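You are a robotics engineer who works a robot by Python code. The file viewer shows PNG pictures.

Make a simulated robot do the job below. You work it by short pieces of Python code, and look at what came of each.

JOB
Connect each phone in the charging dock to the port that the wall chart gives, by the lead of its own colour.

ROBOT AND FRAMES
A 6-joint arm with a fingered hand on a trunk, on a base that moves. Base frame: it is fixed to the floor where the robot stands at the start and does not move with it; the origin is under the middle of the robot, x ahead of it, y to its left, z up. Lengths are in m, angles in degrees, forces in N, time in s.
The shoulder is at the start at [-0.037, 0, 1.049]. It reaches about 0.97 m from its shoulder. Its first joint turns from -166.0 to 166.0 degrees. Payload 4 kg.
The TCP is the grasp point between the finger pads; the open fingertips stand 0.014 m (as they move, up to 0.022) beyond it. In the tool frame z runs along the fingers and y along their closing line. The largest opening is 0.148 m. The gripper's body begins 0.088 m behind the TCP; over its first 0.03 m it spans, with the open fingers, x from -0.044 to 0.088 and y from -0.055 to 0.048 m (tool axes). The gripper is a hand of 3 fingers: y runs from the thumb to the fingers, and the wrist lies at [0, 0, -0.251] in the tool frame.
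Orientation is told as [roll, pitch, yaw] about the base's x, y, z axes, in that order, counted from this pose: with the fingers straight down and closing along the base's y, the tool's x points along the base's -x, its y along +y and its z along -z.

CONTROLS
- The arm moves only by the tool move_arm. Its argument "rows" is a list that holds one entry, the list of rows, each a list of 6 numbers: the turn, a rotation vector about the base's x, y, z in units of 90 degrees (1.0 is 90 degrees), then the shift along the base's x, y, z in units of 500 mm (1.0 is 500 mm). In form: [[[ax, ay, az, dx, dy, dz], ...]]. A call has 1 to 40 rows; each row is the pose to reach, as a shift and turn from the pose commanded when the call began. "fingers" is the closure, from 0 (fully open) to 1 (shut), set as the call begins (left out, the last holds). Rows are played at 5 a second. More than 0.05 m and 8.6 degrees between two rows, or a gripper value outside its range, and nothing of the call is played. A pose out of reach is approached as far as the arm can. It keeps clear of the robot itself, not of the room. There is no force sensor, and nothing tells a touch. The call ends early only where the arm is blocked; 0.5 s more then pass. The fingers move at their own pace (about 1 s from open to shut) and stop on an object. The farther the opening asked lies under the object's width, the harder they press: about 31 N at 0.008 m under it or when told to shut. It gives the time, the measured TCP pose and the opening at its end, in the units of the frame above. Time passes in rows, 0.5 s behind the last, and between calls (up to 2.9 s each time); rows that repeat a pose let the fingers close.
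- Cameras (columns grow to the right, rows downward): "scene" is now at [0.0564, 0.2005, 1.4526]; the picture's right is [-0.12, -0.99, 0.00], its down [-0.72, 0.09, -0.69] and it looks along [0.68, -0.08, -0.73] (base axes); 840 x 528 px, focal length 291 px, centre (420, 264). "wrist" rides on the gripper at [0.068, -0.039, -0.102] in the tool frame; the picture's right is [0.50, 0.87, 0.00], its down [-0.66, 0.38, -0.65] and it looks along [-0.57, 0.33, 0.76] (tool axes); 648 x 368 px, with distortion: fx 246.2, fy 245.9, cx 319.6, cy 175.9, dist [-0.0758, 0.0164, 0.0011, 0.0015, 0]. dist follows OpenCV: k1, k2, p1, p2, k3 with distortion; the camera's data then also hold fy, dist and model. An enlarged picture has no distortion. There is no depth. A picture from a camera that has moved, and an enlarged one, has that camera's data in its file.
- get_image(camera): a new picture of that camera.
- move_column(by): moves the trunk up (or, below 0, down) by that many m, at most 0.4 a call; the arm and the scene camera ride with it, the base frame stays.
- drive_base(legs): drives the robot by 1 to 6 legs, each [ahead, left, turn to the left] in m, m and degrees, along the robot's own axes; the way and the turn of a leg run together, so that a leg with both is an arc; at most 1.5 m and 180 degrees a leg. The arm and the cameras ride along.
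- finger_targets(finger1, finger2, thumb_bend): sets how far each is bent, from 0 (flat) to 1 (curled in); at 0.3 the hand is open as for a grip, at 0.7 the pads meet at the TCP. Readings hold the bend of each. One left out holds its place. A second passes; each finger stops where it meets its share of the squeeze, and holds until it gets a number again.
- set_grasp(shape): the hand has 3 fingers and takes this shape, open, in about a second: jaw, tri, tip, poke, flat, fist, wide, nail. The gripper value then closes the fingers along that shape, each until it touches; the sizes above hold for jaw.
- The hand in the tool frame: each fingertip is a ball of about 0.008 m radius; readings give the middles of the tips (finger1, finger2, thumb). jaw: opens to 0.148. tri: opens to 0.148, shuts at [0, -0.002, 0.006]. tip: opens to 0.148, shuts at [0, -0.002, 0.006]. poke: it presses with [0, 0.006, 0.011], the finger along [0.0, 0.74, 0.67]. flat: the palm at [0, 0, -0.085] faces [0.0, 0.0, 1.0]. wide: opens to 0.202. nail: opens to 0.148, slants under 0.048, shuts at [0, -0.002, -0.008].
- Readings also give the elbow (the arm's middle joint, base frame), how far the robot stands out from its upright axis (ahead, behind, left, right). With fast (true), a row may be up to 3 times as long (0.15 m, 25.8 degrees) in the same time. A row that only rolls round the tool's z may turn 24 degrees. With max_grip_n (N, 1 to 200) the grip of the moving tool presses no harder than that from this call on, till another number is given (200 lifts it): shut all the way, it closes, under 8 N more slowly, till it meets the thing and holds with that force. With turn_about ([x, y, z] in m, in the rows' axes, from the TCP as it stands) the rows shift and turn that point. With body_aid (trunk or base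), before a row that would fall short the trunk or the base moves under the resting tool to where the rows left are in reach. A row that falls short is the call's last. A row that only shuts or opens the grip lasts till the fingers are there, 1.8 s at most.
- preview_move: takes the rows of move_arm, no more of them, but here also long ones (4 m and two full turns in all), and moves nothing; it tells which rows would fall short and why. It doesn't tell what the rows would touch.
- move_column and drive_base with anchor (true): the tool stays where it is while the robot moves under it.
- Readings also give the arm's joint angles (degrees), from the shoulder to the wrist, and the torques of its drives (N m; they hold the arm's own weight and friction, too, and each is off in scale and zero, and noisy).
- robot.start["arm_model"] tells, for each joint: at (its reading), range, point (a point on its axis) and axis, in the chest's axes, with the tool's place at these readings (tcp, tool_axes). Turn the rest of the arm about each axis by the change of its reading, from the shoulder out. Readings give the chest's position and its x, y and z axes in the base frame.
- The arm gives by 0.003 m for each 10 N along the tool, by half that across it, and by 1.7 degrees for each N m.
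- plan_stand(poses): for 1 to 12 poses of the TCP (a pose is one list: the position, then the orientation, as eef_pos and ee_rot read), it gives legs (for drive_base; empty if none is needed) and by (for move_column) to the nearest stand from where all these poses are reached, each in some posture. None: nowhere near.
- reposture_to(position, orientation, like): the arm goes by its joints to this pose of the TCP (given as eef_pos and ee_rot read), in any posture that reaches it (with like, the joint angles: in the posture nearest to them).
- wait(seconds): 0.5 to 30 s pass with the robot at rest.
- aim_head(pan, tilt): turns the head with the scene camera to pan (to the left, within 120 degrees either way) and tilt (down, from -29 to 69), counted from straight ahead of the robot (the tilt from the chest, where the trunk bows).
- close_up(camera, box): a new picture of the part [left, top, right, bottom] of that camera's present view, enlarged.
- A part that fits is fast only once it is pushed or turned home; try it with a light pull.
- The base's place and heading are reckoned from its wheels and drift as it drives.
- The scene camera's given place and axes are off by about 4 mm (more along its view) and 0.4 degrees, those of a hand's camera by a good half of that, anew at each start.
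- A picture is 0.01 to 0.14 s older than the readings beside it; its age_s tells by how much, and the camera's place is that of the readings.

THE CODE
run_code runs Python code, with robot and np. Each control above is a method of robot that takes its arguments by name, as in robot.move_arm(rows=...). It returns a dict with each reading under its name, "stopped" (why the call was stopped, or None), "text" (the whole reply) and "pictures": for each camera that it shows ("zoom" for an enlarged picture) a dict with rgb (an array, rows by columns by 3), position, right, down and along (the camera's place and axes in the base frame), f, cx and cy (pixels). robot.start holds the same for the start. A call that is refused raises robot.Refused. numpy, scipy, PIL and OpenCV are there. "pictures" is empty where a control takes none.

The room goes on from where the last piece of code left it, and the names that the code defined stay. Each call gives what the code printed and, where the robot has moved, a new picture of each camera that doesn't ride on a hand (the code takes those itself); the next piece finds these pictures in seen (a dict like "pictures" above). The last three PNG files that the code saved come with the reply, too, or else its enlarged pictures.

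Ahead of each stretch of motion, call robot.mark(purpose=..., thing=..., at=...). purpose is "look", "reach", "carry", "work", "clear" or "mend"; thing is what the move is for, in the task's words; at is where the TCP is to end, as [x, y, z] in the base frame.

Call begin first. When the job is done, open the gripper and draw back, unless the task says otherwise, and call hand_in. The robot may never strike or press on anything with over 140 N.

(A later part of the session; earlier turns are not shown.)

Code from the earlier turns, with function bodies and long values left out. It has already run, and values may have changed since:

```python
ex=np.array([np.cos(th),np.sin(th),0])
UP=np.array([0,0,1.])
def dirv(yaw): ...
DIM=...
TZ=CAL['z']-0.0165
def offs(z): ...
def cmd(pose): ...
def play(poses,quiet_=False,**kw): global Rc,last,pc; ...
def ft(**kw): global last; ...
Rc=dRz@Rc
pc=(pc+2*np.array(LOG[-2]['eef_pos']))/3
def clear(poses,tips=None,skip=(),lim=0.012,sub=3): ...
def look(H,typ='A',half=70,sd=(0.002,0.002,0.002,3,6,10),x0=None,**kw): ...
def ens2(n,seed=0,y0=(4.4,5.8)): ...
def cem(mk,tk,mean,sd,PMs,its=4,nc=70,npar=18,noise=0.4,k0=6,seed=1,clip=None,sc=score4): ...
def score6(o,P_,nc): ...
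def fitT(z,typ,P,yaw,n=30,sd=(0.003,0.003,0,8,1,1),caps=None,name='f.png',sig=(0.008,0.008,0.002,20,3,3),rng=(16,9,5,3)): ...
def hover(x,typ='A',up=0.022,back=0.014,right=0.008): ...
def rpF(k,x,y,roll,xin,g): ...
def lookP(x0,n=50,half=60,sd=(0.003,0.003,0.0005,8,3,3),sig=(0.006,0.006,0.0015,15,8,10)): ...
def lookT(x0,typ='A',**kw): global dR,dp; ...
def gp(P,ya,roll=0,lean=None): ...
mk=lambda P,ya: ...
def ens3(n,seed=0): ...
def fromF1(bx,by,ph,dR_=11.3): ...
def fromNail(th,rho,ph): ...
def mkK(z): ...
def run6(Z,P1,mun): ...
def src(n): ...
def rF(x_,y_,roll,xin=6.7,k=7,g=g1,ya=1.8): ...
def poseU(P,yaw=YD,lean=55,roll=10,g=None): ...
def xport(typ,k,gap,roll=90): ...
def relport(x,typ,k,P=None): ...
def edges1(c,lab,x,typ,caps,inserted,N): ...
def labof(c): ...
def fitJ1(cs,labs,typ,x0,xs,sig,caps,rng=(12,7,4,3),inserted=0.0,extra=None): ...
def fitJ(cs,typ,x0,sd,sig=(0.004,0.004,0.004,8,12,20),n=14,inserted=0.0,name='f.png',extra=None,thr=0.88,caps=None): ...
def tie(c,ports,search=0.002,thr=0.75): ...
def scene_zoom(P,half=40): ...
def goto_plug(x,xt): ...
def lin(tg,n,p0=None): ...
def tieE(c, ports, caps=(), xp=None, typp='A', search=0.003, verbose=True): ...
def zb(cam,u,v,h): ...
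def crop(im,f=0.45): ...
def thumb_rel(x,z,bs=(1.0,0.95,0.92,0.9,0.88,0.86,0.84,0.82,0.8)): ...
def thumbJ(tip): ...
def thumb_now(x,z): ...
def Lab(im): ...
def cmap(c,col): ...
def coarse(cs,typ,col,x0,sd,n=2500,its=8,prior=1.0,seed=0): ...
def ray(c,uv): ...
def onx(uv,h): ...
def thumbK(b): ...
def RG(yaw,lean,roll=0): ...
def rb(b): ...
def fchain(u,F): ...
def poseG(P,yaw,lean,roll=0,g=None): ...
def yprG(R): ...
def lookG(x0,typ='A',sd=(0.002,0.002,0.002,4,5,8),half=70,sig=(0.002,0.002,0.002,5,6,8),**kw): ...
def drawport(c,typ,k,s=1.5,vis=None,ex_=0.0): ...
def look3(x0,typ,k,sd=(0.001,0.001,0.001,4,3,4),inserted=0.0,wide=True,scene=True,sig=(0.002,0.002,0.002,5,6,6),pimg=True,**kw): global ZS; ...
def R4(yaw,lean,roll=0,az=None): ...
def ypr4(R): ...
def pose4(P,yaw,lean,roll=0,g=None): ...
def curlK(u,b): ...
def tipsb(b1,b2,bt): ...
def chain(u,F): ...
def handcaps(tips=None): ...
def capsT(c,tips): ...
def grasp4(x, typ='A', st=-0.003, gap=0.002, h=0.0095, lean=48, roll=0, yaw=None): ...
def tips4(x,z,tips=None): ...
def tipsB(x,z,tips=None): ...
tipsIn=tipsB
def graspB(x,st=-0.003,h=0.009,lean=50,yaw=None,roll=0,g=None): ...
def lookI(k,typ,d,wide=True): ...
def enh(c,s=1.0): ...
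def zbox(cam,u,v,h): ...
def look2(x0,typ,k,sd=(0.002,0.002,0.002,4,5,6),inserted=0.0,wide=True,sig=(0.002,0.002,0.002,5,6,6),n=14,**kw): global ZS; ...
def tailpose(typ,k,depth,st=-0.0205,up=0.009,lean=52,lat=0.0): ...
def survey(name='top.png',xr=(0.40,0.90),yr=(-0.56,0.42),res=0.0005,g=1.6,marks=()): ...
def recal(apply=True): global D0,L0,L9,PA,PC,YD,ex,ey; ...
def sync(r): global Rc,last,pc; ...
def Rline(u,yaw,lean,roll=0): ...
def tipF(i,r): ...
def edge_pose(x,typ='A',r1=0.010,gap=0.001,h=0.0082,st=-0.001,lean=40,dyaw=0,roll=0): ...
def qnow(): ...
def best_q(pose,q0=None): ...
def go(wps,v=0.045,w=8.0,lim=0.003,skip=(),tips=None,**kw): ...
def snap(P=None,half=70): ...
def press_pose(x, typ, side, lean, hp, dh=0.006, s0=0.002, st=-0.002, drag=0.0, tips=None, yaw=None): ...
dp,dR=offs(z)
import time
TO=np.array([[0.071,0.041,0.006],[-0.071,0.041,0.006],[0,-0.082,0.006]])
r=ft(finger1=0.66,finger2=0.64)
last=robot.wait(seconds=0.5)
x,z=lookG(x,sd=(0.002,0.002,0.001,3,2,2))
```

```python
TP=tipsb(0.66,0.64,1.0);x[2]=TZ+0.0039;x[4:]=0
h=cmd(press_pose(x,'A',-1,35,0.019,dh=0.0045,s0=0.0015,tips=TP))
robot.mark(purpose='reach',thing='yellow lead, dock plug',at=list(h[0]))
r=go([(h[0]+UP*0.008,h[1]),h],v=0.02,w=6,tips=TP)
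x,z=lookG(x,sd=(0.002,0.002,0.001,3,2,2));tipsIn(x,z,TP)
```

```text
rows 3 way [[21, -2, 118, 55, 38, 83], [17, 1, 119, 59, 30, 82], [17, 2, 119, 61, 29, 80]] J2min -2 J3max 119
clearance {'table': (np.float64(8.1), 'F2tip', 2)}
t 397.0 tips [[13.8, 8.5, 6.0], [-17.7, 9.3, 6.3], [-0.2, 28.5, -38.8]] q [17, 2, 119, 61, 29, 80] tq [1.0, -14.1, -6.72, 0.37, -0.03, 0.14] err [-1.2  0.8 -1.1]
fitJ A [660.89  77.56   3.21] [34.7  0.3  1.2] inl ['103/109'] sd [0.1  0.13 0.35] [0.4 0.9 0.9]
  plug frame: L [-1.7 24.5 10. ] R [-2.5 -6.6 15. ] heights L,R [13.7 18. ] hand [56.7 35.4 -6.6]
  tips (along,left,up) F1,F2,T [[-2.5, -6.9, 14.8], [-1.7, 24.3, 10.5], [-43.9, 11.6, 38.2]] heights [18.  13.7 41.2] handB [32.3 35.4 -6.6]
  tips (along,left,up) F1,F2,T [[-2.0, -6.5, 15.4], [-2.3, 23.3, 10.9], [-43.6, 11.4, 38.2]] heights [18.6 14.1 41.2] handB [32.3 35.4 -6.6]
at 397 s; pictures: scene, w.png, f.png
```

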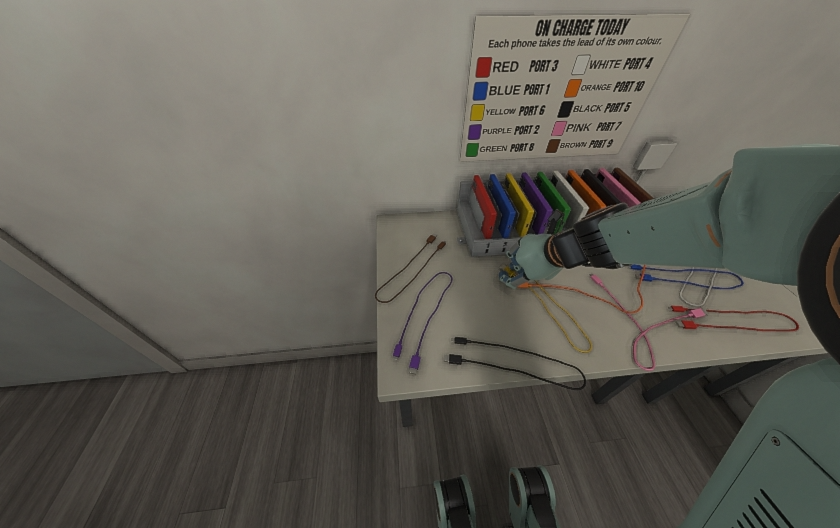

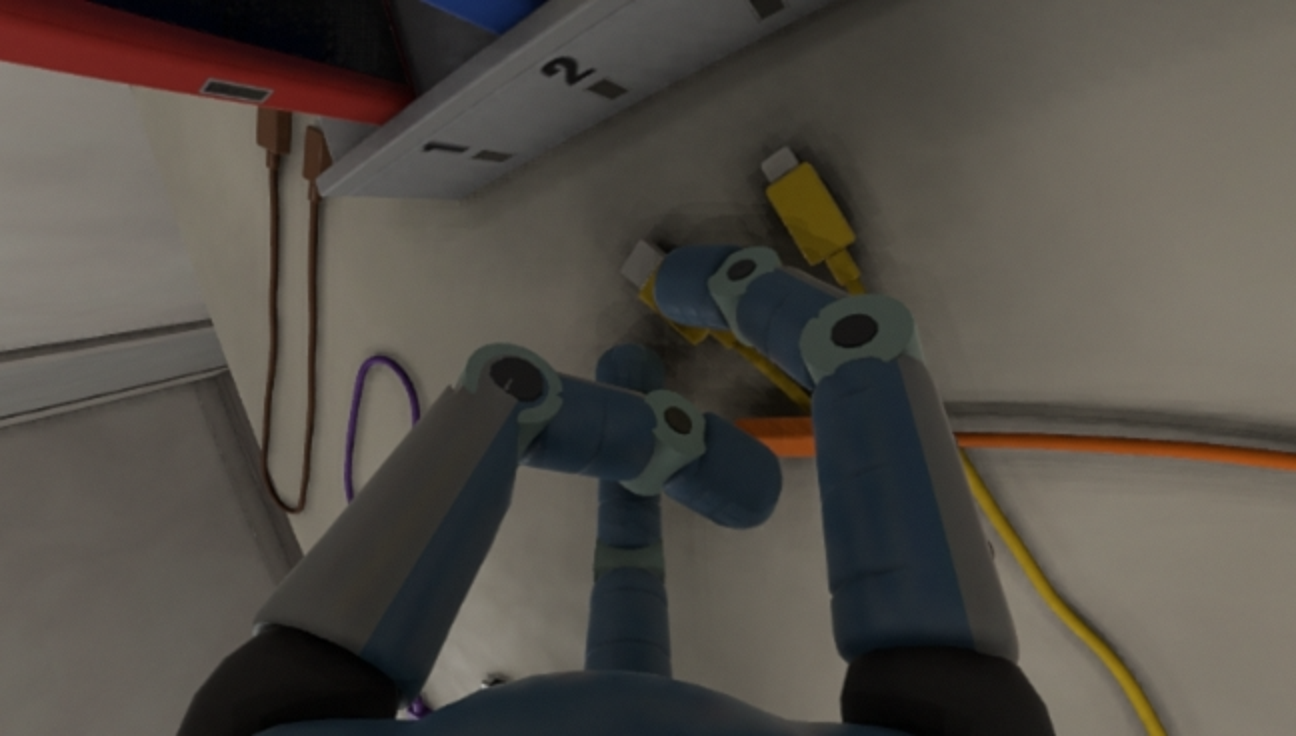

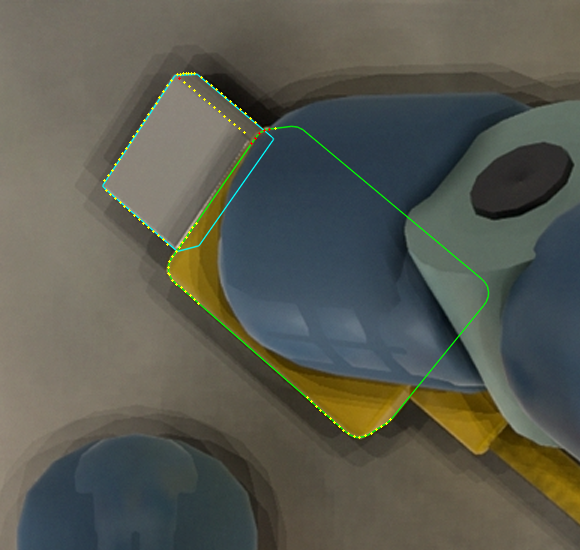

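```python
lf=np.cross(UP,dirv(x[3]));p0_=pc-UP*0.0042
robot.mark(purpose='work',thing='yellow lead, dock plug',at=list(p0_-lf*0.007))
r=play([(p0_,Rc),(p0_,Rc),(p0_-lf*0.0035,Rc),(p0_-lf*0.007,Rc)])
z=snap();tipsIn(x,z,TP)
x0=x.copy();x0[:3]-=lf*0.002
x,z=lookG(x0,sd=(0.003,0.003,0.002,6,3,25),sig=(0.002,0.002,0.002,5,6,15));tipsIn(x,z,TP)
```

```text
t 398.2 tips [[9.1, 7.3, 4.6], [-17.7, 9.3, 6.3], [-0.2, 28.5, -38.8]] q [18, 3, 118, 62, 30, 79] tq [2.27, -12.42, -4.74, 0.05, -0.25, 0.1] err [-0.7  0.9  1.3]
  tips (along,left,up) F1,F2,T [[-1.7, -12.7, 12.7], [-2.0, 17.1, 8.2], [-43.3, 5.2, 35.5]] heights [15.9 11.4 38.5] handB [32.3 35.5 -6.6]
fitJ A [661.05  77.33   3.4 ] [34.9 -0.5  0.7] inl ['116/118'] sd [0.1  0.12 0.29] [0.4 0.8 0.9]
  plug frame: L [-1.5 18.4  7.5] R [-2.1 -7.8 13.4] heights L,R [11.1 16.8] hand [56.6 35.4 -6.6]
  tips (along,left,up) F1,F2,T [[-2.1, -8.0, 13.3], [-1.5, 18.3, 7.7], [-44.2, 5.8, 34.8]] heights [16.8 11.1 38.6] handB [32.3 35.4 -6.6]
  tips (along,left,up) F1,F2,T [[-2.0, -12.4, 12.6], [-2.1, 17.3, 8.1], [-43.8, 5.6, 34.8]] heights [16.  11.5 38.6] handB [32.3 35.4 -6.6]
at 398 s; pictures: scene, z.png, w.png, f.png
```

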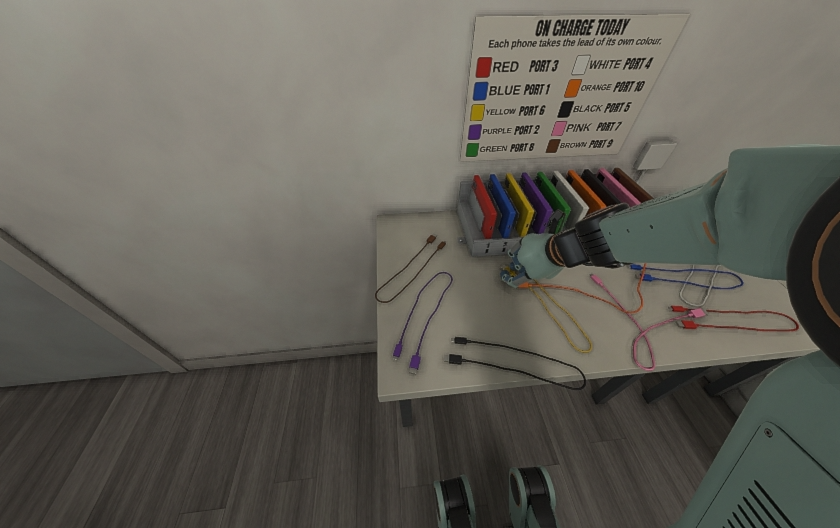

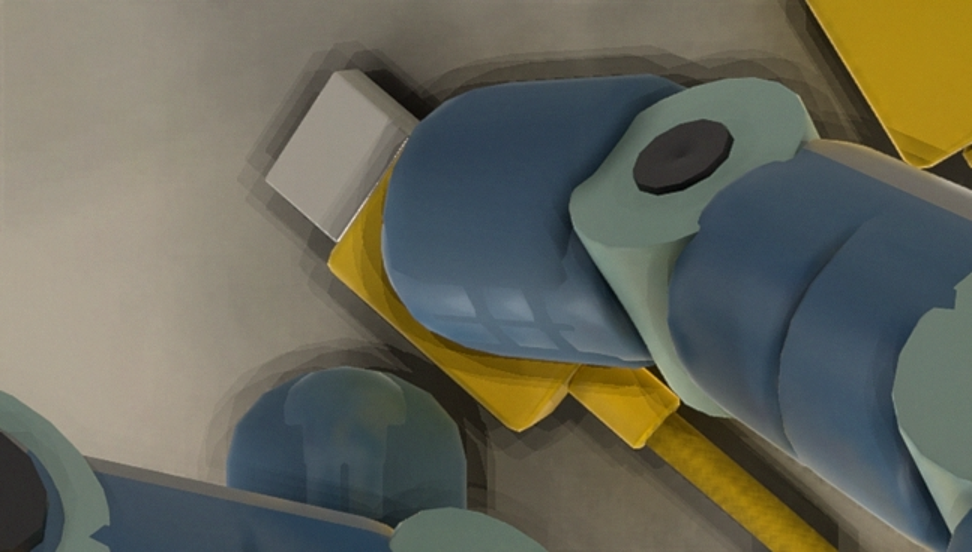

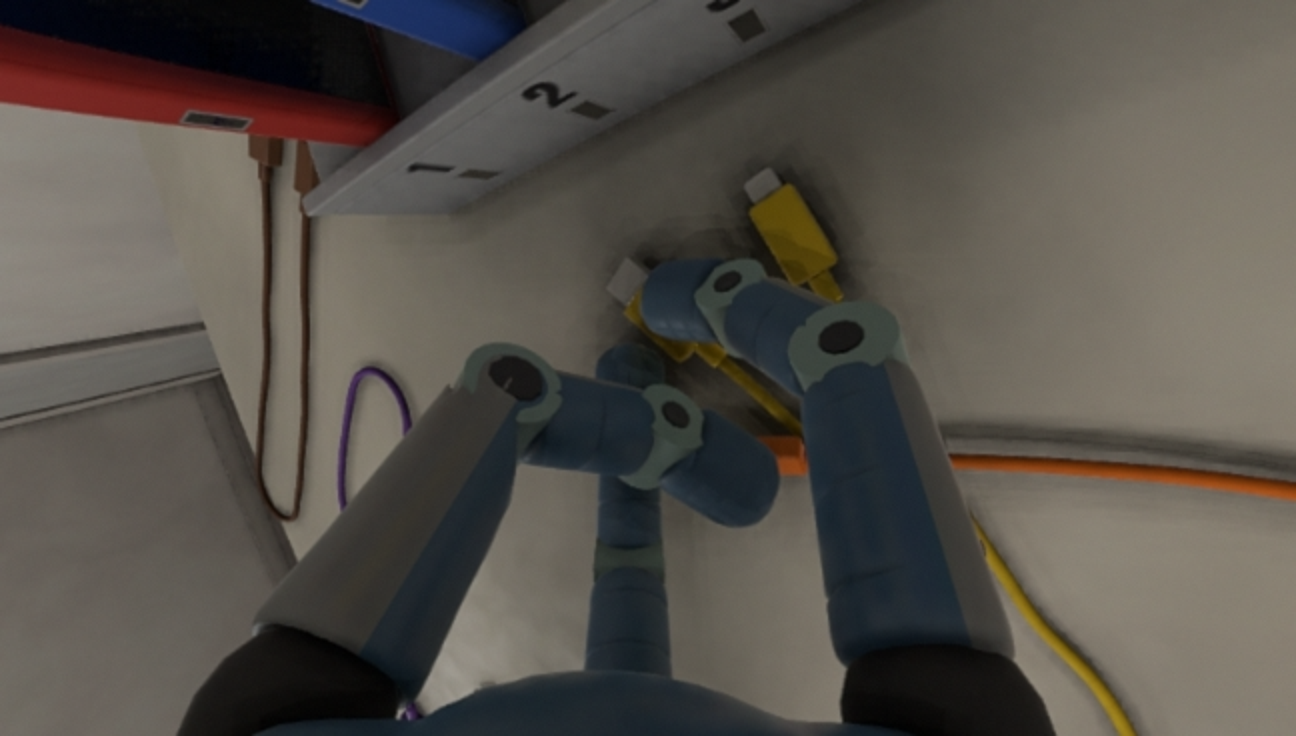

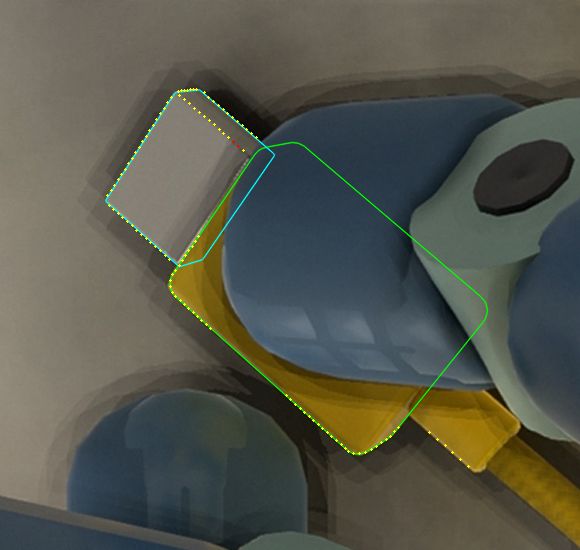

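```python
robot.mark(purpose='clear',thing='yellow lead, dock plug',at=list(pc+UP*0.006))
r=play([(pc+UP*0.006,Rc)])
import os;print(os.cpu_count())
try:
    import numba;print('numba')
except Exception as e: print(e)
import shutil;print(shutil.which('gcc'),shutil.which('cc'))
def simE(path,ts,par,typ='A',dt=0.008,edge=True,p0=None,rec=10):
    # path (n,k,4): xR,zR,roll(L down +),d at times ts; par (n,12): mu,mut,r,ko,ki,kz,ex,ez,ed,nx,nz,tq ; p0 (n,) plug centre x
    n=len(par);D=DIM[typ];mu,mut,rr,ko,ki,kz,e_x,e_z,e_d,nx,nz,tq=par.T
    a=D['W']*500-rr+1j*(D['T']*500-rr);kc=6.;cv=0.4
    def nom(t):
        i=min(np.searchsorted(ts,t,side='right')-1,len(ts)-2);f=min(1,(t-ts[i])/(ts[i+1]-ts[i]));v=path[:,i]*(1-f)+path[:,i+1]*f
        u=np.exp(1j*np.radians(v[:,2]));R=v[:,0]+e_x+1j*(v[:,1]+e_z);return np.stack([R-u*(v[:,3]+e_d),R+0*u],1),u
    B,u0=nom(0);p=p0+1j*D['T']*500;th=np.zeros(n);v=np.zeros((n,7));out=[]
    def box(q):
        c=np.clip(q.real,-a.real,a.real)+1j*np.clip(q.imag,-a.imag,a.imag);d=q-c;L=abs(d);ins=L<1e-6
        dx=abs(q.real)-a.real;dz=abs(q.imag)-a.imag;nn=np.where(ins,np.where(dx>dz,np.sign(q.real),1j*np.sign(q.imag)),d/(L+1e-12));return nn,np.where(ins,np.maximum(dx,dz),L)-rr
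    def tab(q):
        if not edge: return 1j+0*q,q.imag
        c=np.maximum(q.real,0)+1j*np.minimum(q.imag,0);d=q-c;L=abs(d);ins=L<1e-6
        return np.where(ins,np.where(-q.real>q.imag,-1,1j),d/(L+1e-12)),np.where(ins,np.maximum(-q.real,q.imag),L)
    dot=lambda x,y:(x*np.conj(y)).real
    ns=int(ts[-1]/dt)
    for it in range(ns):
        Nm,u=nom((it+1)*dt);wh=np.angle(u/u0)/dt;u0=u;e=np.exp(1j*th);C=[]
        def add(nr,gap,pt,onp,fj,sg,mu_,k_=kc):   # force along nr on the plug (onp) or finger; sg: sign for finger
            Jn=np.zeros((n,7));Jt=np.zeros((n,7));t_=1j*nr;bt=np.zeros(n);bn=np.zeros(n)
            for J,d in((Jn,nr),(Jt,t_)):
                if onp: J[:,0]=d.real;J[:,1]=d.imag;J[:,2]=dot(1j*(pt-p),d)
                if fj is not None: J[:,3+2*fj]=sg*d.real;J[:,4+2*fj]=sg*d.imag
            if fj is not None: w_=1j*(pt-B[:,fj])*wh*sg;bt=dot(w_,t_);bn=dot(w_,nr)
            C.append((Jn,Jt,bn,bt,gap,mu_+0*gap,k_+0*gap))
        for cc in(a,-a,np.conj(a),-np.conj(a)):
            q=p+e*cc;nr,L=tab(q);add(nr,L-rr,q-nr*rr,1,None,0,mut,2*kc)
        if edge: nn,L=box((0-p)/e);add(-nn*e,L,0*p,1,None,0,mut,2*kc)
        for j in(0,1):
            nl=u*((1-2*j)*nx-1j*nz)
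            for off,rad in((0*nl,8.),(nl*(1-0.7/abs(nl)),0.7)):
                q=B[:,j]+off;nn,L=box((q-p)/e);add(-nn*e,L-rad,q-nn*e*rad,1,j,-1,mu)
                nr,L=tab(q);add(nr,L-rad,q-nr*rad,0,j,1,mu,2*kc)
        Jn,Jt,bn,bt,gap,m_,k_=[np.stack(c,1) for c in zip(*C)]
        A0=np.zeros((n,7,7));b0=np.zeros((n,7));A0[:,0,0]=A0[:,1,1]=8e-4;A0[:,2,2]=0.02;b0[:,1]=-0.06;b0[:,2]=tq
        for j in(0,1):
            df=(Nm[:,j]-B[:,j])/u;kx=np.where(df.real*(1-2*j)>0,ko,ki);F=(kx*df.real+1j*kz*df.imag)*u;b0[:,3+2*j]=F.real;b0[:,4+2*j]=F.imag
            for w_,k2 in((u,kx),(1j*u,kz)):
                ww=np.stack([w_.real,w_.imag],1);A0[:,3+2*j:5+2*j,3+2*j:5+2*j]+=ww[:,:,None]*ww[:,None]*(k2*dt+0.02)[:,None,None]
        for _ in range(4):
            vn=np.einsum('ncj,nj->nc',Jn,v)+bn;vt=np.einsum('ncj,nj->nc',Jt,v)+bt;N=np.maximum(-k_*(gap+dt*vn),0);act=N>0
            ct=np.minimum(cv*k_/kc,m_*N/(abs(vt)+1e-3))*act;kn=k_*act
            A=A0+(Jn*(kn*dt)[...,None]).transpose(0,2,1)@Jn+(Jt*ct[...,None]).transpose(0,2,1)@Jt
            b=b0-np.einsum('ncj,nc->nj',Jn,kn*(gap+dt*bn))-np.einsum('ncj,nc->nj',Jt,ct*bt);v=np.linalg.solve(A,b[...,None])[...,0]
        p=p+(v[:,0]+1j*v[:,1])*dt;th=th+v[:,2]*dt;B=B+(v[:,3::2]+1j*v[:,4::2])*dt
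        if (it+1)%max(1,ns//rec)==0 or it==ns-1:
            qL,qR=((B-p[:,None])/np.exp(1j*th)[:,None]).T;out.append(np.c_[np.full(n,(it+1)*dt),p.real,p.imag,-np.degrees(th),qL.real,qL.imag,qR.real,qR.imag,B[:,0].real,B[:,0].imag,N[:,-8]+N[:,-6],N[:,-7]+N[:,-5]])
    return np.array(out)
def ensE(n,seed=0,e=1.0):
    g=np.random.default_rng(seed);X=g.uniform([0.5,0.3,0,1.5,0.3,1.0,-e,-0.8*e,-0.8*e,3.5,8.0,-0.15],[1.1,0.8,1,4,0.7,2.5,e,0.8*e,0.8*e,6.5,9.8,0.15],(n,12));X[:,2]=np.where(X[:,2]>0.5,1.5,0.3);return X
P_=ensE(40);ts=np.array([0,0.3,1.3,2.1,3.3,3.6,4.6,5.4])
def mkE(o=4,d=30,dive=32,dx=-1,z1=11,typ='A'):
    xr=DIM[typ]['W']*1e3-o+7.2
    return np.array([[xr,9.3,0,31.6],[xr,9.3,0,d],[xr+dx,z1,dive,d],[xr+dx,z1,dive,d],[xr,9.8,0,d],[xr,9.8,0,d],[xr,9.8,0,23],[xr,9.8,0,23]])
t0=time.time();O=simE(np.tile(mkE(),(40,1,1)),ts,P_,p0=np.full(40,7.93-4)+P_[:,6]*0.7,rec=27);print(time.time()-t0)
np.set_printoptions(linewidth=200,suppress=True);print(np.round(O[:,0],1));print(np.round(O[-1,:,3]))
```

```text
t 398.9 tips [[17.4, 9.0, 6.9], [-17.7, 9.3, 6.3], [-0.1, 27.8, -37.9]] q [18, 3, 118, 60, 30, 81] tq [1.77, -14.33, -6.98, 0.48, 0.05, 0.08] err [-0.6  0.7  0.1]
2
No module named 'numba'
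None None
3.118710994720459
[[  0.2   3.9   3.9   0.  -15.6   5.7  15.6   5.8 -11.7   9.7   0.4   0. ]
 [  0.4   4.2   3.8  -0.5 -15.6   5.1  15.4   6.1 -11.5   8.9   1.3   0. ]
 [  0.6   4.3   3.9  -0.1 -15.7   1.9  15.2   6.7 -11.5   5.7   1.3   0. ]
 [  0.8   4.4   3.8  -0.5 -15.6  -0.7  15.    7.1 -11.2   3.    1.9   0. ]
 [  1.    4.7   3.8  -1.1 -15.5  -3.1  14.7   7.5 -10.7   0.3   2.6   0. ]
 [  1.2   5.3   3.8  -0.5 -15.3  -6.2  14.2   8.1 -10.   -2.4   1.3   2.2]
 [  1.4   4.9   3.9   0.  -14.9  -7.6  14.2   8.3 -10.   -3.7   0.3   4.9]
 [  1.6   4.5   3.9   0.  -14.6  -8.2  14.4   8.1 -10.   -4.3   0.2   4.8]
 [  1.8   4.3   3.9  -0.  -14.3  -8.5  14.5   8.  -10.   -4.6   0.2   4.7]
 [  2.    4.1   3.9  -0.1 -14.2  -8.7  14.6   7.8 -10.   -4.8   0.3   4.6]
 [  2.2   4.2   4.1  -0.2 -14.2  -8.4  14.8   7.5 -10.   -4.3   1.1   2.4]
 [  2.4   4.5   5.4   4.5 -14.1  -8.3  14.7   7.3 -10.1  -1.8   2.    0. ]
 [  2.6   4.2   6.6  10.8 -13.9  -8.6  14.6   7.5 -11.    0.8   2.    0. ]
 [  2.8   4.    7.8  17.4 -13.6  -8.9  14.5   7.8 -11.7   3.4   1.9   0. ]
 [  3.    3.9   9.1  24.3 -13.3  -9.3  14.3   8.1 -12.    6.1   1.8   0. ]
 [  3.2   4.   10.3  31.5 -12.9  -9.7  14.    8.4 -12.    8.8   1.7   0. ]
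 [  3.4   4.1  11.1  36.8 -12.3 -10.2  13.7   8.9 -11.9  10.3   1.5   0. ]
 [  3.6   4.   11.1  39.2 -11.7 -10.6  13.3   9.4 -11.8  10.3   1.3   0. ]
 [  3.8   4.6  11.2  42.9 -10.7 -11.1  12.6   9.9 -10.8  10.4   1.6   0. ]
 [  4.    6.    8.3  83.2  -3.5 -13.7  -0.3  13.4  -8.1  10.2   0.    0. ]
 [  4.2   6.9   7.9  90.   -2.2 -13.6  -2.2  12.4  -6.7  10.2   0.    0. ]
 [  4.4   6.9   7.9  90.   -2.2 -12.2  -2.2  12.4  -5.3  10.2   0.    0. ]
 [  4.6   7.6   8.1  92.2  -1.6 -11.9  -2.6  11.9  -4.2  10.2   0.5   0. ]
 [  4.8   7.7   8.   91.9  -1.7 -11.9  -2.5  11.9  -4.1  10.2   0.5   0. ]
 [  5.    7.7   8.   91.7  -1.8 -11.9  -2.5  11.9  -4.1  10.2   0.5   0. ]
 [  5.2   7.7   8.   91.6  -1.8 -11.9  -2.5  11.9  -4.1  10.2   0.5   0. ]
 [  5.4   7.7   8.   91.5  -1.8 -11.9  -2.4  11.9  -4.1  10.2   0.5   0. ]]
[91. 90. 90. 89. 88. 88. 91. 88. 89. 87. 89. 46. 89. 82. -0. 87. 91. 91. 77. 89. 89. 84. 86. 90. 87. 90. 85. 90. 86. 93. 75. 90.  0. 40. 86. 88. 91. 86. 89. 93.]
at 399 s; pictures: scene
```

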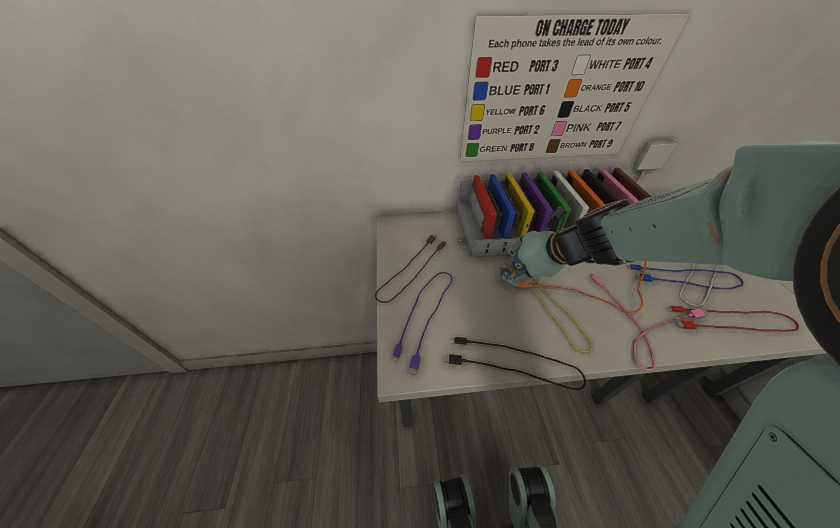

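```python
def cemE(mk,ts,m,s,P,p0f,edge,it=8,nc=36,typ='A',dt=0.012,seed=0,lo=None,hi=None):
    g=np.random.default_rng(seed);best=None
    for i in range(it):
        Z=m+s*g.standard_normal((nc,len(m)));Z[0]=m
        if lo is not None: Z=np.clip(Z,lo,hi)
        Pp=P(i);k=len(Pp);K=np.repeat(np.array([mk(z_) for z_ in Z]),k,0);PP=np.tile(Pp,(nc,1))
        O=simE(K,ts,PP,typ=typ,dt=dt,edge=edge,p0=p0f(np.repeat(Z,k,0),PP),rec=12);th=O[-1,:,3]
        ok=(abs(th-90)<22)&(abs(O[-1,:,4])<6.5)&(abs(O[-1,:,6])<6.5)&(O[-1,:,2]>4)
        sc=(ok+0.3*np.clip(O[:,:,3].max(0),0,70)/70-0.02*np.clip(O[:,:,11].max(0)-6,0,20)).reshape(nc,k).mean(1);o=np.argsort(-sc)[:max(5,nc//5)]
        print(i,'mean-cand %.2f best %.2f ok %.2f'%(sc[0],sc[o[0]],ok.reshape(nc,k)[o[0]].mean()),np.round(Z[o[0]],1))
        m=Z[o].mean(0);s=0.6*s+0.4*Z[o].std(0)
    return m,s
def PN(i):
    X=ensE(14,i,0.7);g=np.random.default_rng(i+99);X[:,9]=g.uniform(5,6,14);X[:,10]=g.uniform(8.3,9.1,14);X[:,1]=g.uniform(0.5,0.9,14);return X
tsN=np.array([0,0.3,0.6,0.8,1.0,1.4,1.9,2.6,3.0])
def mkN(z):
    x0,z1,r1,d,x2,z2,r2,x3,z3,r3,x4=z
    return np.array([[x0,20,r1,d],[x0,z1,r1,d],[x0+x2,z2,r2,d],[x0+x2+x3,z3,r3,d],[x0+x2+x3+x4*0.6,(z3+9.6)/2,r3/2,d],[x0+x2+x3+x4,9.6,0,d],[x0+x2+x3+x4,9.6,0,d],[x0+x2+x3+x4,9.6,0,22.5],[x0+x2+x3+x4,9.6,0,22.5]])
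t0=time.time();mN,sN=cemE(mkN,tsN,np.array([9,16.3,13,29.5,6,16.3,13,4,14,9,3.]),np.array([1.5,0.8,2,1.5,2,1,3,2,1.5,3,2]),PN,lambda Z,P:0*P[:,0],False,it=10);print(time.time()-t0,np.round(mN,1))
```

```text
0 mean-cand 1.05 best 1.30 ok 1.00 [ 8.  16.6 14.8 29.6  4.5 15.4 11.6  4.4 12.5  8.4  2.7]
1 mean-cand 1.30 best 1.30 ok 1.00 [ 8.5 16.3 12.8 29.5  4.7 15.1 16.2  4.3 13.2  8.1  3.3]
2 mean-cand 1.30 best 1.30 ok 1.00 [ 7.9 16.8 13.2 29.8  4.4 15.3 16.6  3.8 13.1  7.3  2.8]
3 mean-cand 1.30 best 1.30 ok 1.00 [ 8.  16.8 12.5 29.1  4.1 15.4 17.5  3.7 13.1  7.9  3.2]
4 mean-cand 1.30 best 1.30 ok 1.00 [ 8.5 16.9 12.9 30.   4.2 15.1 16.8  3.6 12.4  7.6  4.3]
5 mean-cand 1.30 best 1.30 ok 1.00 [ 8.5 16.7 12.5 30.   3.9 15.5 16.7  2.6 11.7  8.   4.5]
6 mean-cand 1.30 best 1.30 ok 1.00 [ 8.6 16.7 12.7 30.2  4.1 15.4 15.7  2.5 12.2  8.   4.8]
7 mean-cand 1.30 best 1.30 ok 1.00 [ 8.6 17.  12.7 30.1  4.3 15.2 15.2  2.6 11.8  8.3  5.9]
8 mean-cand 1.30 best 1.30 ok 1.00 [ 8.4 16.8 12.7 30.   3.1 15.2 14.7  2.7 11.6  8.6  6. ]
9 mean-cand 1.30 best 1.30 ok 1.00 [ 8.5 17.1 13.  30.1  3.  15.2 15.   2.8 12.1  7.9  5.8]
24.35811138153076 [ 8.5 17.1 13.1 30.1  3.5 15.1 14.8  2.6 12.   8.1  5.7]
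at 399 s; pictures: none, as the robot has not moved
```

```python
P1=PN(0);O=simE(np.tile(mkN(mN),(14,1,1)),tsN,P1,edge=False,p0=np.zeros(14),rec=30);print(np.round(P1[0],2));print(np.round(O[:20,0],1))
# replay of the real trials
def ensW(n,seed):
    g=np.random.default_rng(seed);X=g.uniform([0.4,0.3,0,1.5,0.2,0.8,-0.7,-0.7,-0.7,2.5,7.5,-0.15],[1.3,1.2,1,4,0.9,2.5,0.7,0.7,0.7,8.5,11.5,0.15],(n,12));X[:,2]=np.where(X[:,2]>0.5,1.5,0.3);return X
PW=ensW(1500,1);n=len(PW)
O3=simE(np.tile(np.array([[6.5,19.3,8.6,30],[6.5,15.2,8.6,30],[6.5,15.2,8.6,30],[12.7,15.2,8.6,30],[12.7,15.2,8.6,30]]),(n,1,1)),np.array([0,0.25,0.4,0.85,1.3]),PW,edge=False,p0=np.zeros(n),dt=0.012,rec=13)
O1=simE(np.tile(np.array([[5.6,18.2,13,26.3],[6,15,13,26.3],[6,15,13,26.3],[16.2,15,13,26.3],[16.2,15,13,26.3]]),(n,1,1)),np.array([0,0.25,0.4,0.85,1.3]),PW,edge=False,p0=np.zeros(n),dt=0.012,rec=13)
e3=O3[-1];xr=e3[:,1]+e3[:,6];ok3=(abs(e3[:,3])<3)&(abs(e3[:,1])<0.9)&(xr<10);e1=O1[-1];ok1=(abs(e1[:,3])<5)&(abs(e1[:,1]-7)<1.5)
print(ok3.mean(),ok1.mean(),(ok3&ok1).sum());G=PW[ok3&ok1]
for nm,c in zip('mu mut r ko ki kz ex ez ed nx nz tq'.split(),G.T): print(nm,np.round(np.percentile(c,[5,25,50,75,95]),2))
```

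```text
[ 0.88  0.76  0.3   1.54  0.63  2.37  0.15  0.26  0.05  5.51  8.52 -0.15]
[[  0.1   0.    3.9   0.  -20.7   8.6   8.7  15.5 -20.7  12.6   0.    0. ]
 [  0.2   0.    3.9   0.  -20.7   7.7   8.7  14.5 -20.7  11.7   0.    0. ]
 [  0.3   0.    3.9   0.  -20.7   6.8   8.7  13.6 -20.7  10.7   0.    0. ]
 [  0.4   0.3   4.3   3.7 -20.5   4.1   8.   13.5 -19.8   9.8   0.    0. ]
 [  0.5   1.2   5.4  13.6 -20.1  -1.3   6.4  13.7 -18.6   8.9   0.    0. ]
 [  0.6   2.4   6.5  24.5 -18.6  -6.9   4.6  13.5 -17.4   8.    0.    0. ]
 [  0.7   3.6   7.3  34.8 -17.  -11.    3.4  13.1 -16.7   8.    0.    0.4]
 [  0.8   5.3   8.1  48.6 -13.7 -15.7   2.   12.4 -15.6   8.    0.    0. ]
 [  0.9   6.7   8.5  63.5  -9.2 -18.9   0.4  11.8 -14.3   8.3   0.    0. ]
 [  1.    7.4   8.5  69.7  -7.2 -18.8   0.   11.7 -12.8   8.7   0.    0. ]
 [  1.1   7.4   8.6  70.3  -6.8 -17.8   1.3  11.8 -11.7   9.1   0.    0. ]
 [  1.2   7.7   8.6  72.6  -6.3 -17.8   1.2  11.8 -11.2   9.3   0.    0. ]
 [  1.2   8.    8.6  75.1  -5.7 -17.8   1.1  11.9 -10.6   9.5   0.    0. ]
 [  1.3   8.4   8.5  77.8  -5.1 -17.8   0.9  11.9 -10.1   9.7   0.    0. ]
 [  1.4   8.6   8.5  79.6  -4.7 -17.8   0.8  11.9  -9.7   9.9   0.    0. ]
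 [  1.5   8.6   8.5  79.7  -4.7 -17.8   0.8  11.9  -9.7   9.9   0.    0. ]
 [  1.6   8.6   8.5  79.7  -4.7 -17.8   0.7  11.9  -9.7   9.9   0.    0. ]
 [  1.7   8.6   8.5  79.7  -4.7 -17.8   0.7  11.9  -9.7   9.9   0.    0. ]
 [  1.8   8.6   8.5  79.8  -4.6 -17.8   0.7  11.9  -9.7   9.9   0.    0. ]
 [  1.9   8.6   8.5  79.8  -4.6 -17.7   0.7  11.9  -9.6   9.9   0.    0. ]]
0.012666666666666666 0.36533333333333334 18
mu [0.56 0.74 0.8  1.02 1.12]
mut [0.64 0.8  0.92 1.07 1.14]
r [0.3 0.3 0.3 0.3 1.5]
ko [1.69 2.44 3.03 3.41 3.71]
ki [0.2  0.21 0.22 0.26 0.3 ]
kz [1.02 1.23 1.72 1.93 2.3 ]
ex [-0.66 -0.59 -0.43 -0.24 -0.07]
ez [-0.56 -0.2  -0.1   0.2   0.52]
ed [-0.62 -0.24 -0.04  0.3   0.45]
nx [5.91 7.4  7.97 8.25 8.48]
nz [ 8.02  8.3   9.07  9.95 10.56]
tq [-0.1  -0.03  0.04  0.09  0.14]
at 399 s; pictures: none, as the robot has not moved
```

```python
def PN2(i,n=24):
    g=np.random.default_rng(i+7);X=g.uniform([0.55,0.6,0,1.5,0.15,1.0,-0.7,-0.7,-0.6,6,8,-0.15],[1.2,1.2,1,4,0.35,2.4,0.7,0.7,0.6,9,10.4,0.15],(n,12));X[:,2]=np.where(X[:,2]>0.75,1.5,0.3);return X
t0=time.time();m0=mN.copy();m0[0]+=2.5;m0[3]+=2
mN2,sN2=cemE(mkN,tsN,m0,np.array([1.5,0.8,2,1.5,2,1,3,2,1.5,3,2]),PN2,lambda Z,P:0*P[:,0],False,it=12);print(time.time()-t0,np.round(mN2,1))
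P1=PN2(50,300);O=simE(np.tile(mkN(mN2),(300,1,1)),tsN,P1,edge=False,p0=np.zeros(300),rec=30);ok=abs(O[-1,:,3]-90)<22;print(ok.mean(),np.round(P1[~ok].mean(0),2),np.round(P1[ok].mean(0),2));print(np.round(O[:20,0],1));print(np.round(np.percentile(O[18,:,3],[5,25,50,75,95])))
```

```text
0 mean-cand 1.14 best 1.30 ok 1.00 [10.9 17.2 10.1 34.6  5.4 16.2 14.9  4.4 12.6  9.9  5.4]
1 mean-cand 1.30 best 1.30 ok 1.00 [10.5 17.  12.4 33.   3.  15.1 17.8  4.  11.7  8.7  5.7]
2 mean-cand 1.30 best 1.30 ok 1.00 [11.2 16.1 11.  33.5  1.5 17.2 18.1  5.8 10.1  9.6  7.2]
3 mean-cand 1.30 best 1.30 ok 1.00 [10.8 17.9 12.8 34.3  2.7 17.2 16.7  5.  11.1 11.3  6.3]
4 mean-cand 1.29 best 1.30 ok 1.00 [10.6 16.6 12.2 34.7  4.1 16.6 20.7  4.4 11.6  8.1  4.5]
5 mean-cand 1.30 best 1.30 ok 1.00 [11.2 16.6 11.5 35.1  3.6 15.7 18.3  4.7 11.9  7.5  4.2]
6 mean-cand 1.30 best 1.30 ok 1.00 [10.8 17.4 11.5 34.5  5.  15.7 16.9  2.7 12.   9.5  7.4]
7 mean-cand 1.25 best 1.30 ok 1.00 [11.  15.8 10.2 34.8  5.9 14.8 18.3  3.1 12.   7.3  8.1]
8 mean-cand 1.30 best 1.30 ok 1.00 [10.8 16.8 11.  34.7  4.7 15.3 16.8  3.1 11.6  8.6  6.3]
9 mean-cand 1.30 best 1.30 ok 1.00 [10.9 16.9 11.5 34.7  4.4 15.3 17.2  3.1 12.1  7.7  6.1]
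10 mean-cand 1.30 best 1.30 ok 1.00 [10.8 17.2 11.5 34.7  4.4 15.2 17.   3.2 12.   7.6  5.8]
11 mean-cand 1.25 best 1.30 ok 1.00 [10.8 17.2 10.4 35.1  4.1 15.2 17.8  3.8 11.6  7.8  7.5]
54.044981241226196 [10.9 16.9 10.8 34.7  4.1 15.4 17.   3.5 11.6  7.1  6.8]
0.97 [ 0.79  1.    0.43  2.77  0.21  1.61 -0.41  0.05 -0.16  8.43  9.36  0.03] [ 0.88  0.9   0.67  2.73  0.25  1.69  0.03 -0.01 -0.02  7.44  9.26  0.01]
[[  0.1   0.    3.9   0.  -23.    9.1  10.8  15.5 -23.   13.    0.    0. ]
 [  0.2   0.    3.9   0.  -23.    8.1  10.8  14.5 -23.   12.    0.    0. ]
 [  0.3   0.    3.9   0.  -23.    7.1  10.7  13.6 -22.9  11.1   0.    0. ]
 [  0.4   0.5   4.5   6.1 -22.8   2.7   9.4  14.1 -21.9   9.6   0.    0. ]
 [  0.5   1.9   6.   21.8 -21.4  -6.4   6.2  14.7 -20.3   8.    0.    0.1]
 [  0.6   3.4   7.1  35.1 -19.3 -12.6   3.4  14.5 -19.6   7.8   0.    1.9]
 [  0.7   4.7   7.6  45.4 -16.4 -16.3   2.1  14.1 -18.4   7.9   0.    1.7]
 [  0.8   6.3   8.1  58.1 -12.1 -19.6   0.9  13.4 -16.7   7.9   0.    0.7]
 [  0.9   8.3   8.2  79.2  -4.1 -22.7  -1.8  11.9 -14.8   8.    0.    0. ]
 [  1.    8.9   8.2  83.5  -2.8 -21.6  -1.6  11.9 -12.9   8.5   0.    0. ]
 [  1.1   9.8   7.9  90.   -1.  -21.4  -2.9  12.1 -11.6   8.9   0.    0. ]
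 [  1.2   9.8   7.9  90.   -1.2 -20.8  -2.6  13.  -11.    9.2   0.    0. ]
 [  1.2   9.8   7.9  90.   -1.5 -20.2  -2.4  13.7 -10.4   9.4   0.    0. ]
 [  1.3   9.8   7.9  90.   -1.8 -19.5  -2.2  14.4  -9.7   9.7   0.    0. ]
 [  1.4   9.8   7.9  90.   -2.  -19.1  -2.   15.   -9.3   9.9   0.    0. ]
 [  1.5   9.8   7.9  90.   -2.  -19.1  -2.   15.2  -9.3   9.9   0.    0. ]
 [  1.6   9.8   7.9  90.   -2.  -19.1  -2.   15.3  -9.3   9.9   0.    0. ]
 [  1.7   9.8   7.9  90.   -2.  -19.1  -2.   15.3  -9.3   9.9   0.    0. ]
 [  1.8   9.8   7.9  90.   -2.  -19.1  -2.   15.4  -9.3   9.9   0.    0. ]
 [  1.9   9.8   7.9  90.   -2.  -18.9  -2.   15.4  -9.    9.9   0.    0. ]]
[56. 90. 90. 90. 90.]
at 399 s; pictures: none, as the robot has not moved
```

```python
def PN3(i,n=30,e=0.9):
    g=np.random.default_rng(i+7);X=g.uniform([0.55,0.55,0,1.5,0.15,1.0,-e,-e,-0.6,5.5,8,-0.15],[1.2,1.2,1,4,0.4,2.4,e,e,0.6,9,10.4,0.15],(n,12));X[:,2]=np.where(X[:,2]>0.75,1.5,0.3);return X
tsT=np.array([0,0.2,0.4,0.6,0.8,1.0,1.4,2.1,2.4])
def mkT(z):
    x0,z1,d,x2,z2,x3,z3,x4,z4,x5=z;K=[[x0,20],[x0,z1],[x2,z2],[x3,z3],[x4,z4],[x5,10],[x5,10],[x5,10],[x5,10]]
    return np.array([[a,b,0,d if i<7 else 22.5] for i,(a,b) in enumerate(K)])
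t0=time.time()
mT,sT=cemE(mkT,tsT,np.array([11,16.8,33,14.5,15,18,12,22,10,26.]),np.array([1.5,0.8,2,1.5,1,2,1.2,2,0.5,2]),PN3,lambda Z,P:0*P[:,0],False,it=12,lo=[0,12,26,0,10,0,9.3,0,9.3,0],hi=[20,20,38,30,20,30,20,35,20,40]);print(time.time()-t0,np.round(mT,1))
P1=PN3(50,300);O=simE(np.tile(mkT(mT),(300,1,1)),tsT,P1,edge=False,p0=np.zeros(300),rec=24);ok=abs(O[-1,:,3]-90)<22;print(ok.mean(),np.round(P1[~ok].mean(0),2),np.round(P1[ok].mean(0),2));print(np.round(O[:15,0],1));print(np.round(np.percentile(O[13,:,3],[5,15,25,50,75,95])),np.round(np.percentile(O[13,:,1],[5,25,50,75,95])))
```

```text
0 mean-cand 0.45 best 1.05 ok 0.80 [10.3 15.9 36.5 13.8 15.3 17.5 13.9 24.6 10.3 21.6]
1 mean-cand 0.67 best 0.88 ok 0.67 [12.3 16.1 35.8 14.7 14.5 17.8 10.9 19.4 10.1 25.2]
2 mean-cand 0.75 best 1.10 ok 0.83 [11.8 18.  36.3 12.6 15.6 19.6 10.3 21.1  9.9 20.2]
3 mean-cand 0.80 best 1.10 ok 0.83 [10.5 16.8 38.  13.6 14.3 15.8 10.5 24.3  9.8 23.9]
4 mean-cand 0.92 best 1.13 ok 0.87 [10.7 17.  38.  11.6 17.4 17.7 12.  20.2 10.  22.2]
5 mean-cand 1.05 best 1.18 ok 0.90 [12.3 16.6 38.  10.1 14.7 15.9 11.4 22.9  9.7 21. ]
6 mean-cand 1.23 best 1.23 ok 0.93 [11.9 16.6 37.9 11.6 14.5 19.  10.4 20.8  9.7 21.6]
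7 mean-cand 1.01 best 1.06 ok 0.80 [11.5 16.3 38.  11.1 14.7 18.  10.8 22.6 10.  21.4]
8 mean-cand 1.22 best 1.26 ok 0.97 [10.7 16.8 37.6 11.2 13.9 17.8  9.9 21.3  9.6 22.3]
9 mean-cand 1.18 best 1.27 ok 0.97 [11.8 15.6 38.  11.1 13.6 17.7 11.3 22.5 10.  20.2]
10 mean-cand 1.22 best 1.26 ok 0.97 [11.9 16.6 38.  12.  13.9 20.1 11.2 21.4 10.1 21.7]
11 mean-cand 1.27 best 1.27 ok 0.97 [11.7 16.4 37.9 11.5 13.9 18.  10.3 22.3 10.  21.3]
41.18029522895813 [11.7 16.6 37.9 11.6 14.  17.9 10.3 21.9 10.  21.2]
0.8766666666666667 [ 0.81  0.94  0.53  2.73  0.25  1.84  0.07 -0.1  -0.05  7.24  9.49  0.06] [ 0.89  0.87  0.68  2.73  0.28  1.67  0.02  0.01 -0.02  7.22  9.23  0.01]
[[  0.1   0.    3.9   0.  -26.   15.1  11.6  15.1 -26.   19.1   0.    0. ]
 [  0.2   0.    3.9   0.  -26.   13.5  11.6  13.5 -26.   17.5   0.    0. ]
 [  0.3   0.    3.9   0.1 -26.1  12.1  11.5  12.5 -26.1  16.1   0.    0. ]
 [  0.4   0.    3.9   0.4 -26.2  10.7  11.4  12.3 -26.1  14.8   0.    0. ]
 [  0.5   0.1   3.8   1.2 -24.2   8.9  11.4  12.1 -23.9  13.2   0.    0. ]
 [  0.6   1.2   5.   14.3 -23.    0.8   9.4  13.  -20.9  11.5   0.    0. ]
 [  0.7   7.7   8.2  67.7 -12.3 -23.4   0.2  13.  -18.6  10.7   0.    0. ]
 [  0.8   9.1   8.1  84.2  -5.  -25.4  -1.5  11.9 -16.7  10.5   0.    0. ]
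 [  0.9   9.5   8.   87.5  -3.5 -25.4  -1.9  11.9 -16.   10.4   0.    0. ]
 [  1.    9.5   8.   87.   -3.7 -25.5  -1.8  11.9 -16.2  10.4   0.    0. ]
 [  1.1   9.3   8.1  86.   -4.1 -25.5  -1.5  11.9 -16.4  10.4   0.    0. ]
 [  1.2   9.3   8.1  86.   -4.1 -25.6  -1.5  11.9 -16.5  10.4   0.    0. ]
 [  1.2   9.3   8.1  86.   -4.1 -25.6  -1.5  11.9 -16.5  10.4   0.    0. ]
 [  1.3   9.3   8.1  86.   -4.1 -25.6  -1.5  11.9 -16.5  10.4   0.    0. ]
 [  1.4   9.3   8.1  86.   -4.1 -24.9  -1.5  11.9 -15.8  10.4   0.    0. ]]
[ 0. 51. 81. 87. 90. 90.] [ 0.  8.  9.  9. 10.]
at 399 s; pictures: none, as the robot has not moved
```

```python
tsU=np.array([0,0.2,0.4,0.6,0.8,1.0,1.5,2.2,2.5])
def mkU(z,dc=22.5):
    x0,z1,d,x2,z2,x3,z3,x4,z4,x5,hl=z;K=[[x0,20,hl+5],[x0,z1,hl+2],[x2,z2,hl],[x3,z3,hl],[x4,z4,hl],[x5,9.8,hl],[x5,9.8,hl],[x5,9.8,hl],[x5,9.8,hl]]
    return np.array([[a,b,np.degrees(np.arcsin((b-h_)/d)),d if i<7 else dc] for i,(a,b,h_) in enumerate(K)])
t0=time.time()
mU,sU=cemE(mkU,tsU,np.array([11,16.8,34,14,15,18,12,22,10,26.,9.2]),np.array([1.5,0.8,2,1.5,1,2,1.2,2,0.5,2,0.3]),lambda i:PN3(i,40),lambda Z,P:0*P[:,0],False,it=12,lo=[0,12,26,0,10,0,9.3,0,9.3,0,9],hi=[20,20,38,30,20,30,20,35,20,40,12]);print(time.time()-t0,np.round(mU,1))
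P1=PN3(50,400);O=simE(np.tile(mkU(mU),(400,1,1)),tsU,P1,edge=False,p0=np.zeros(400),rec=26);ok=abs(O[-1,:,3]-90)<22;print(ok.mean(),np.round(P1[~ok].mean(0),2),np.round(P1[ok].mean(0),2));print(np.round(O[:15,0],1));print(np.round(np.percentile(O[14,:,3],[5,15,25,50,75,95])),np.round(np.percentile(O[14,:,1],[5,25,50,75,95])))
```

```text
0 mean-cand 1.11 best 1.24 ok 0.95 [11.4 15.6 35.3 13.7 15.4 17.3 12.4 19.9 10.6 22.6  9. ]
1 mean-cand 1.08 best 1.20 ok 0.93 [11.1 16.9 37.4 14.4 15.8 21.3 12.3 24.1 10.1 27.3  9.2]
2 mean-cand 1.05 best 1.24 ok 0.95 [11.3 16.6 37.6 13.4 15.5 19.3 11.6 21.7  9.8 22.1  9.4]
3 mean-cand 1.12 best 1.18 ok 0.90 [11.1 17.5 38.  14.5 16.1 21.2 11.4 21.8 10.1 25.6  9.2]
4 mean-cand 1.15 best 1.18 ok 0.90 [11.2 16.1 37.1 14.8 15.4 20.8 10.8 22.7 10.3 24.4  9.1]
5 mean-cand 1.10 best 1.19 ok 0.90 [11.  16.  38.  14.4 15.8 19.6 11.9 20.8 10.  23.4  9. ]
6 mean-cand 1.17 best 1.24 ok 0.95 [10.4 16.2 37.5 15.3 14.4 17.9 10.4 23.1  9.9 22.8  9.2]
7 mean-cand 1.06 best 1.24 ok 0.95 [10.9 16.1 37.8 16.8 15.4 18.8 11.7 21.8 10.3 24.6  9.3]
8 mean-cand 1.18 best 1.27 ok 0.97 [10.5 15.8 38.  14.9 14.6 20.9 11.8 21.3 11.2 23.5  9.1]
9 mean-cand 1.27 best 1.27 ok 0.97 [11.  16.8 37.6 16.2 15.7 19.3 12.5 22.2 10.6 25.4  9.1]
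10 mean-cand 1.24 best 1.30 ok 1.00 [10.8 17.  37.5 16.7 15.2 19.1 11.2 20.7  9.9 20.1  9.2]
11 mean-cand 1.25 best 1.30 ok 1.00 [11.  15.9 37.8 15.9 15.  20.  11.6 19.3 10.5 24.5  9.2]
68.1994857788086 [10.9 16.  37.8 15.8 15.1 19.3 11.7 20.5 10.4 23.2  9.2]
0.92 [ 0.83  0.92  0.64  2.82  0.26  1.66  0.05 -0.06  0.04  6.87  9.22  0.07] [ 0.89  0.87  0.64  2.71  0.28  1.72  0.03  0.01 -0.03  7.28  9.25  0.  ]
[[  0.1   0.    3.9   0.  -26.3   9.6  10.8  14.8 -26.3  13.5   0.    0. ]
 [  0.2   0.    3.9   0.1 -26.3   8.1  10.8  13.2 -26.3  12.1   0.    0. ]
 [  0.3   0.5   4.6   6.9 -25.6   3.4   9.5  13.7 -24.5  11.    0.    0. ]
 [  0.4   2.5   6.5  27.5 -23.4  -8.2   5.7  14.5 -22.   10.    0.    0. ]
 [  0.5   5.1   7.8  47.8 -18.4 -17.5   2.4  14.1 -20.3   9.7   0.    0. ]
 [  0.6   7.1   8.2  62.9 -13.1 -22.4   0.4  13.2 -18.8   9.7   0.    0. ]
 [  0.7   8.4   8.2  79.1  -6.4 -25.5  -1.8  11.9 -17.9   9.7   0.    0. ]
 [  0.8   8.5   8.3  79.9  -5.9 -25.2  -0.9  11.9 -17.4   9.7   0.    0. ]
 [  0.9   8.9   8.2  82.7  -4.7 -24.9  -1.   11.9 -16.4   9.7   0.    0. ]
 [  1.    9.8   7.9  89.6  -1.9 -25.   -2.4  11.9 -15.2   9.7   0.    0. ]
 [  1.1   9.9   7.9  90.   -1.7 -24.4  -2.3  12.7 -14.5   9.7   0.    0. ]
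 [  1.2   9.9   7.9  90.   -1.7 -24.4  -2.3  13.  -14.5   9.7   0.    0. ]
 [  1.2   9.9   7.9  90.   -1.7 -24.4  -2.3  13.1 -14.5   9.7   0.    0. ]
 [  1.3   9.9   7.9  90.   -1.7 -24.4  -2.3  13.1 -14.5   9.7   0.    0. ]
 [  1.4   9.9   7.9  90.   -1.7 -24.4  -2.3  13.1 -14.5   9.7   0.    0. ]]
[ 7. 86. 90. 90. 90. 90.] [ 2.  8.  9. 10. 11.]
at 399 s; pictures: none, as the robot has not moved
```

```python
def stroke(x,typ,side,K,TP,lean=35,st=-0.002,zb=-0.0004):
    # K rows: presser's lateral place, presser's height, far finger's height (mm)
    return [press_pose(x,typ,side,lean,b*1e-3+zb,dh=(b-h_)*1e-3,s0=DIM[typ]['W']/2-a*1e-3,st=st,tips=TP) for a,b,h_ in K]
KA=[(10.9,20,13.7),(10.9,16.2,11.2),(15.8,15.1,9.4),(19.3,11.7,9.4),(21,10.3,9.4),(24,9.8,9.6)]
r=ft(finger1=0.63,finger2=0.63);TP=tipsb(0.63,0.63,1.0)
x[2]=TZ+0.0039;x[4:]=0
h=cmd(stroke(x,'A',-1,KA,TP)[0])
robot.mark(purpose='reach',thing='yellow lead, dock plug',at=list(h[0]))
r=play(lin(h,2))
x,z=lookG(x,sd=(0.002,0.002,0.001,3,2,2));tipsIn(x,z,TP);print(np.round(offs(z)[0]*1e3,1),np.round(dp*1e3,1))
```

```text
t 400.2 bend [0.63, 0.63, 1.0] tips [[18.4, 10.9, 5.5], [-17.7, 9.8, 6.6], [-0.1, 27.8, -37.9]] 
t 401.1 tips [[18.4, 10.9, 5.5], [-17.7, 9.8, 6.6], [-0.1, 27.8, -37.9]] q [16, 2, 120, 62, 27, 76] tq [1.79, -13.61, -7.23, 0.57, 0.02, 0.08] err [-1.3  0.5 -0.6]
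fitJ A [661.77  76.5    3.67] [34.  -1.4  0.6] inl ['145/146'] sd [0.05 0.08 0.23] [0.2 0.6 0.9]
  plug frame: L [-1.8 26.5  9.2] R [-2.8 -8.9 16. ] heights L,R [13.2 19.7] hand [ 59.4  35.  -10. ]
  tips (along,left,up) F1,F2,T [[-2.8, -9.1, 15.9], [-1.8, 26.4, 9.5], [-42.5, 12.9, 37.3]] heights [19.7 13.2 41.9] handB [ 35.1  35.  -10. ]
  tips (along,left,up) F1,F2,T [[-2.3, -8.8, 15.9], [-2.8, 26.9, 9.6], [-43.2, 12.8, 37.6]] heights [19.6 13.3 42.3] handB [ 35.1  35.  -10. ]
[ 0.6 -0.7  1.6] [-0.3 -0.2  1.6]
at 401 s; pictures: scene, w.png, f.png
```

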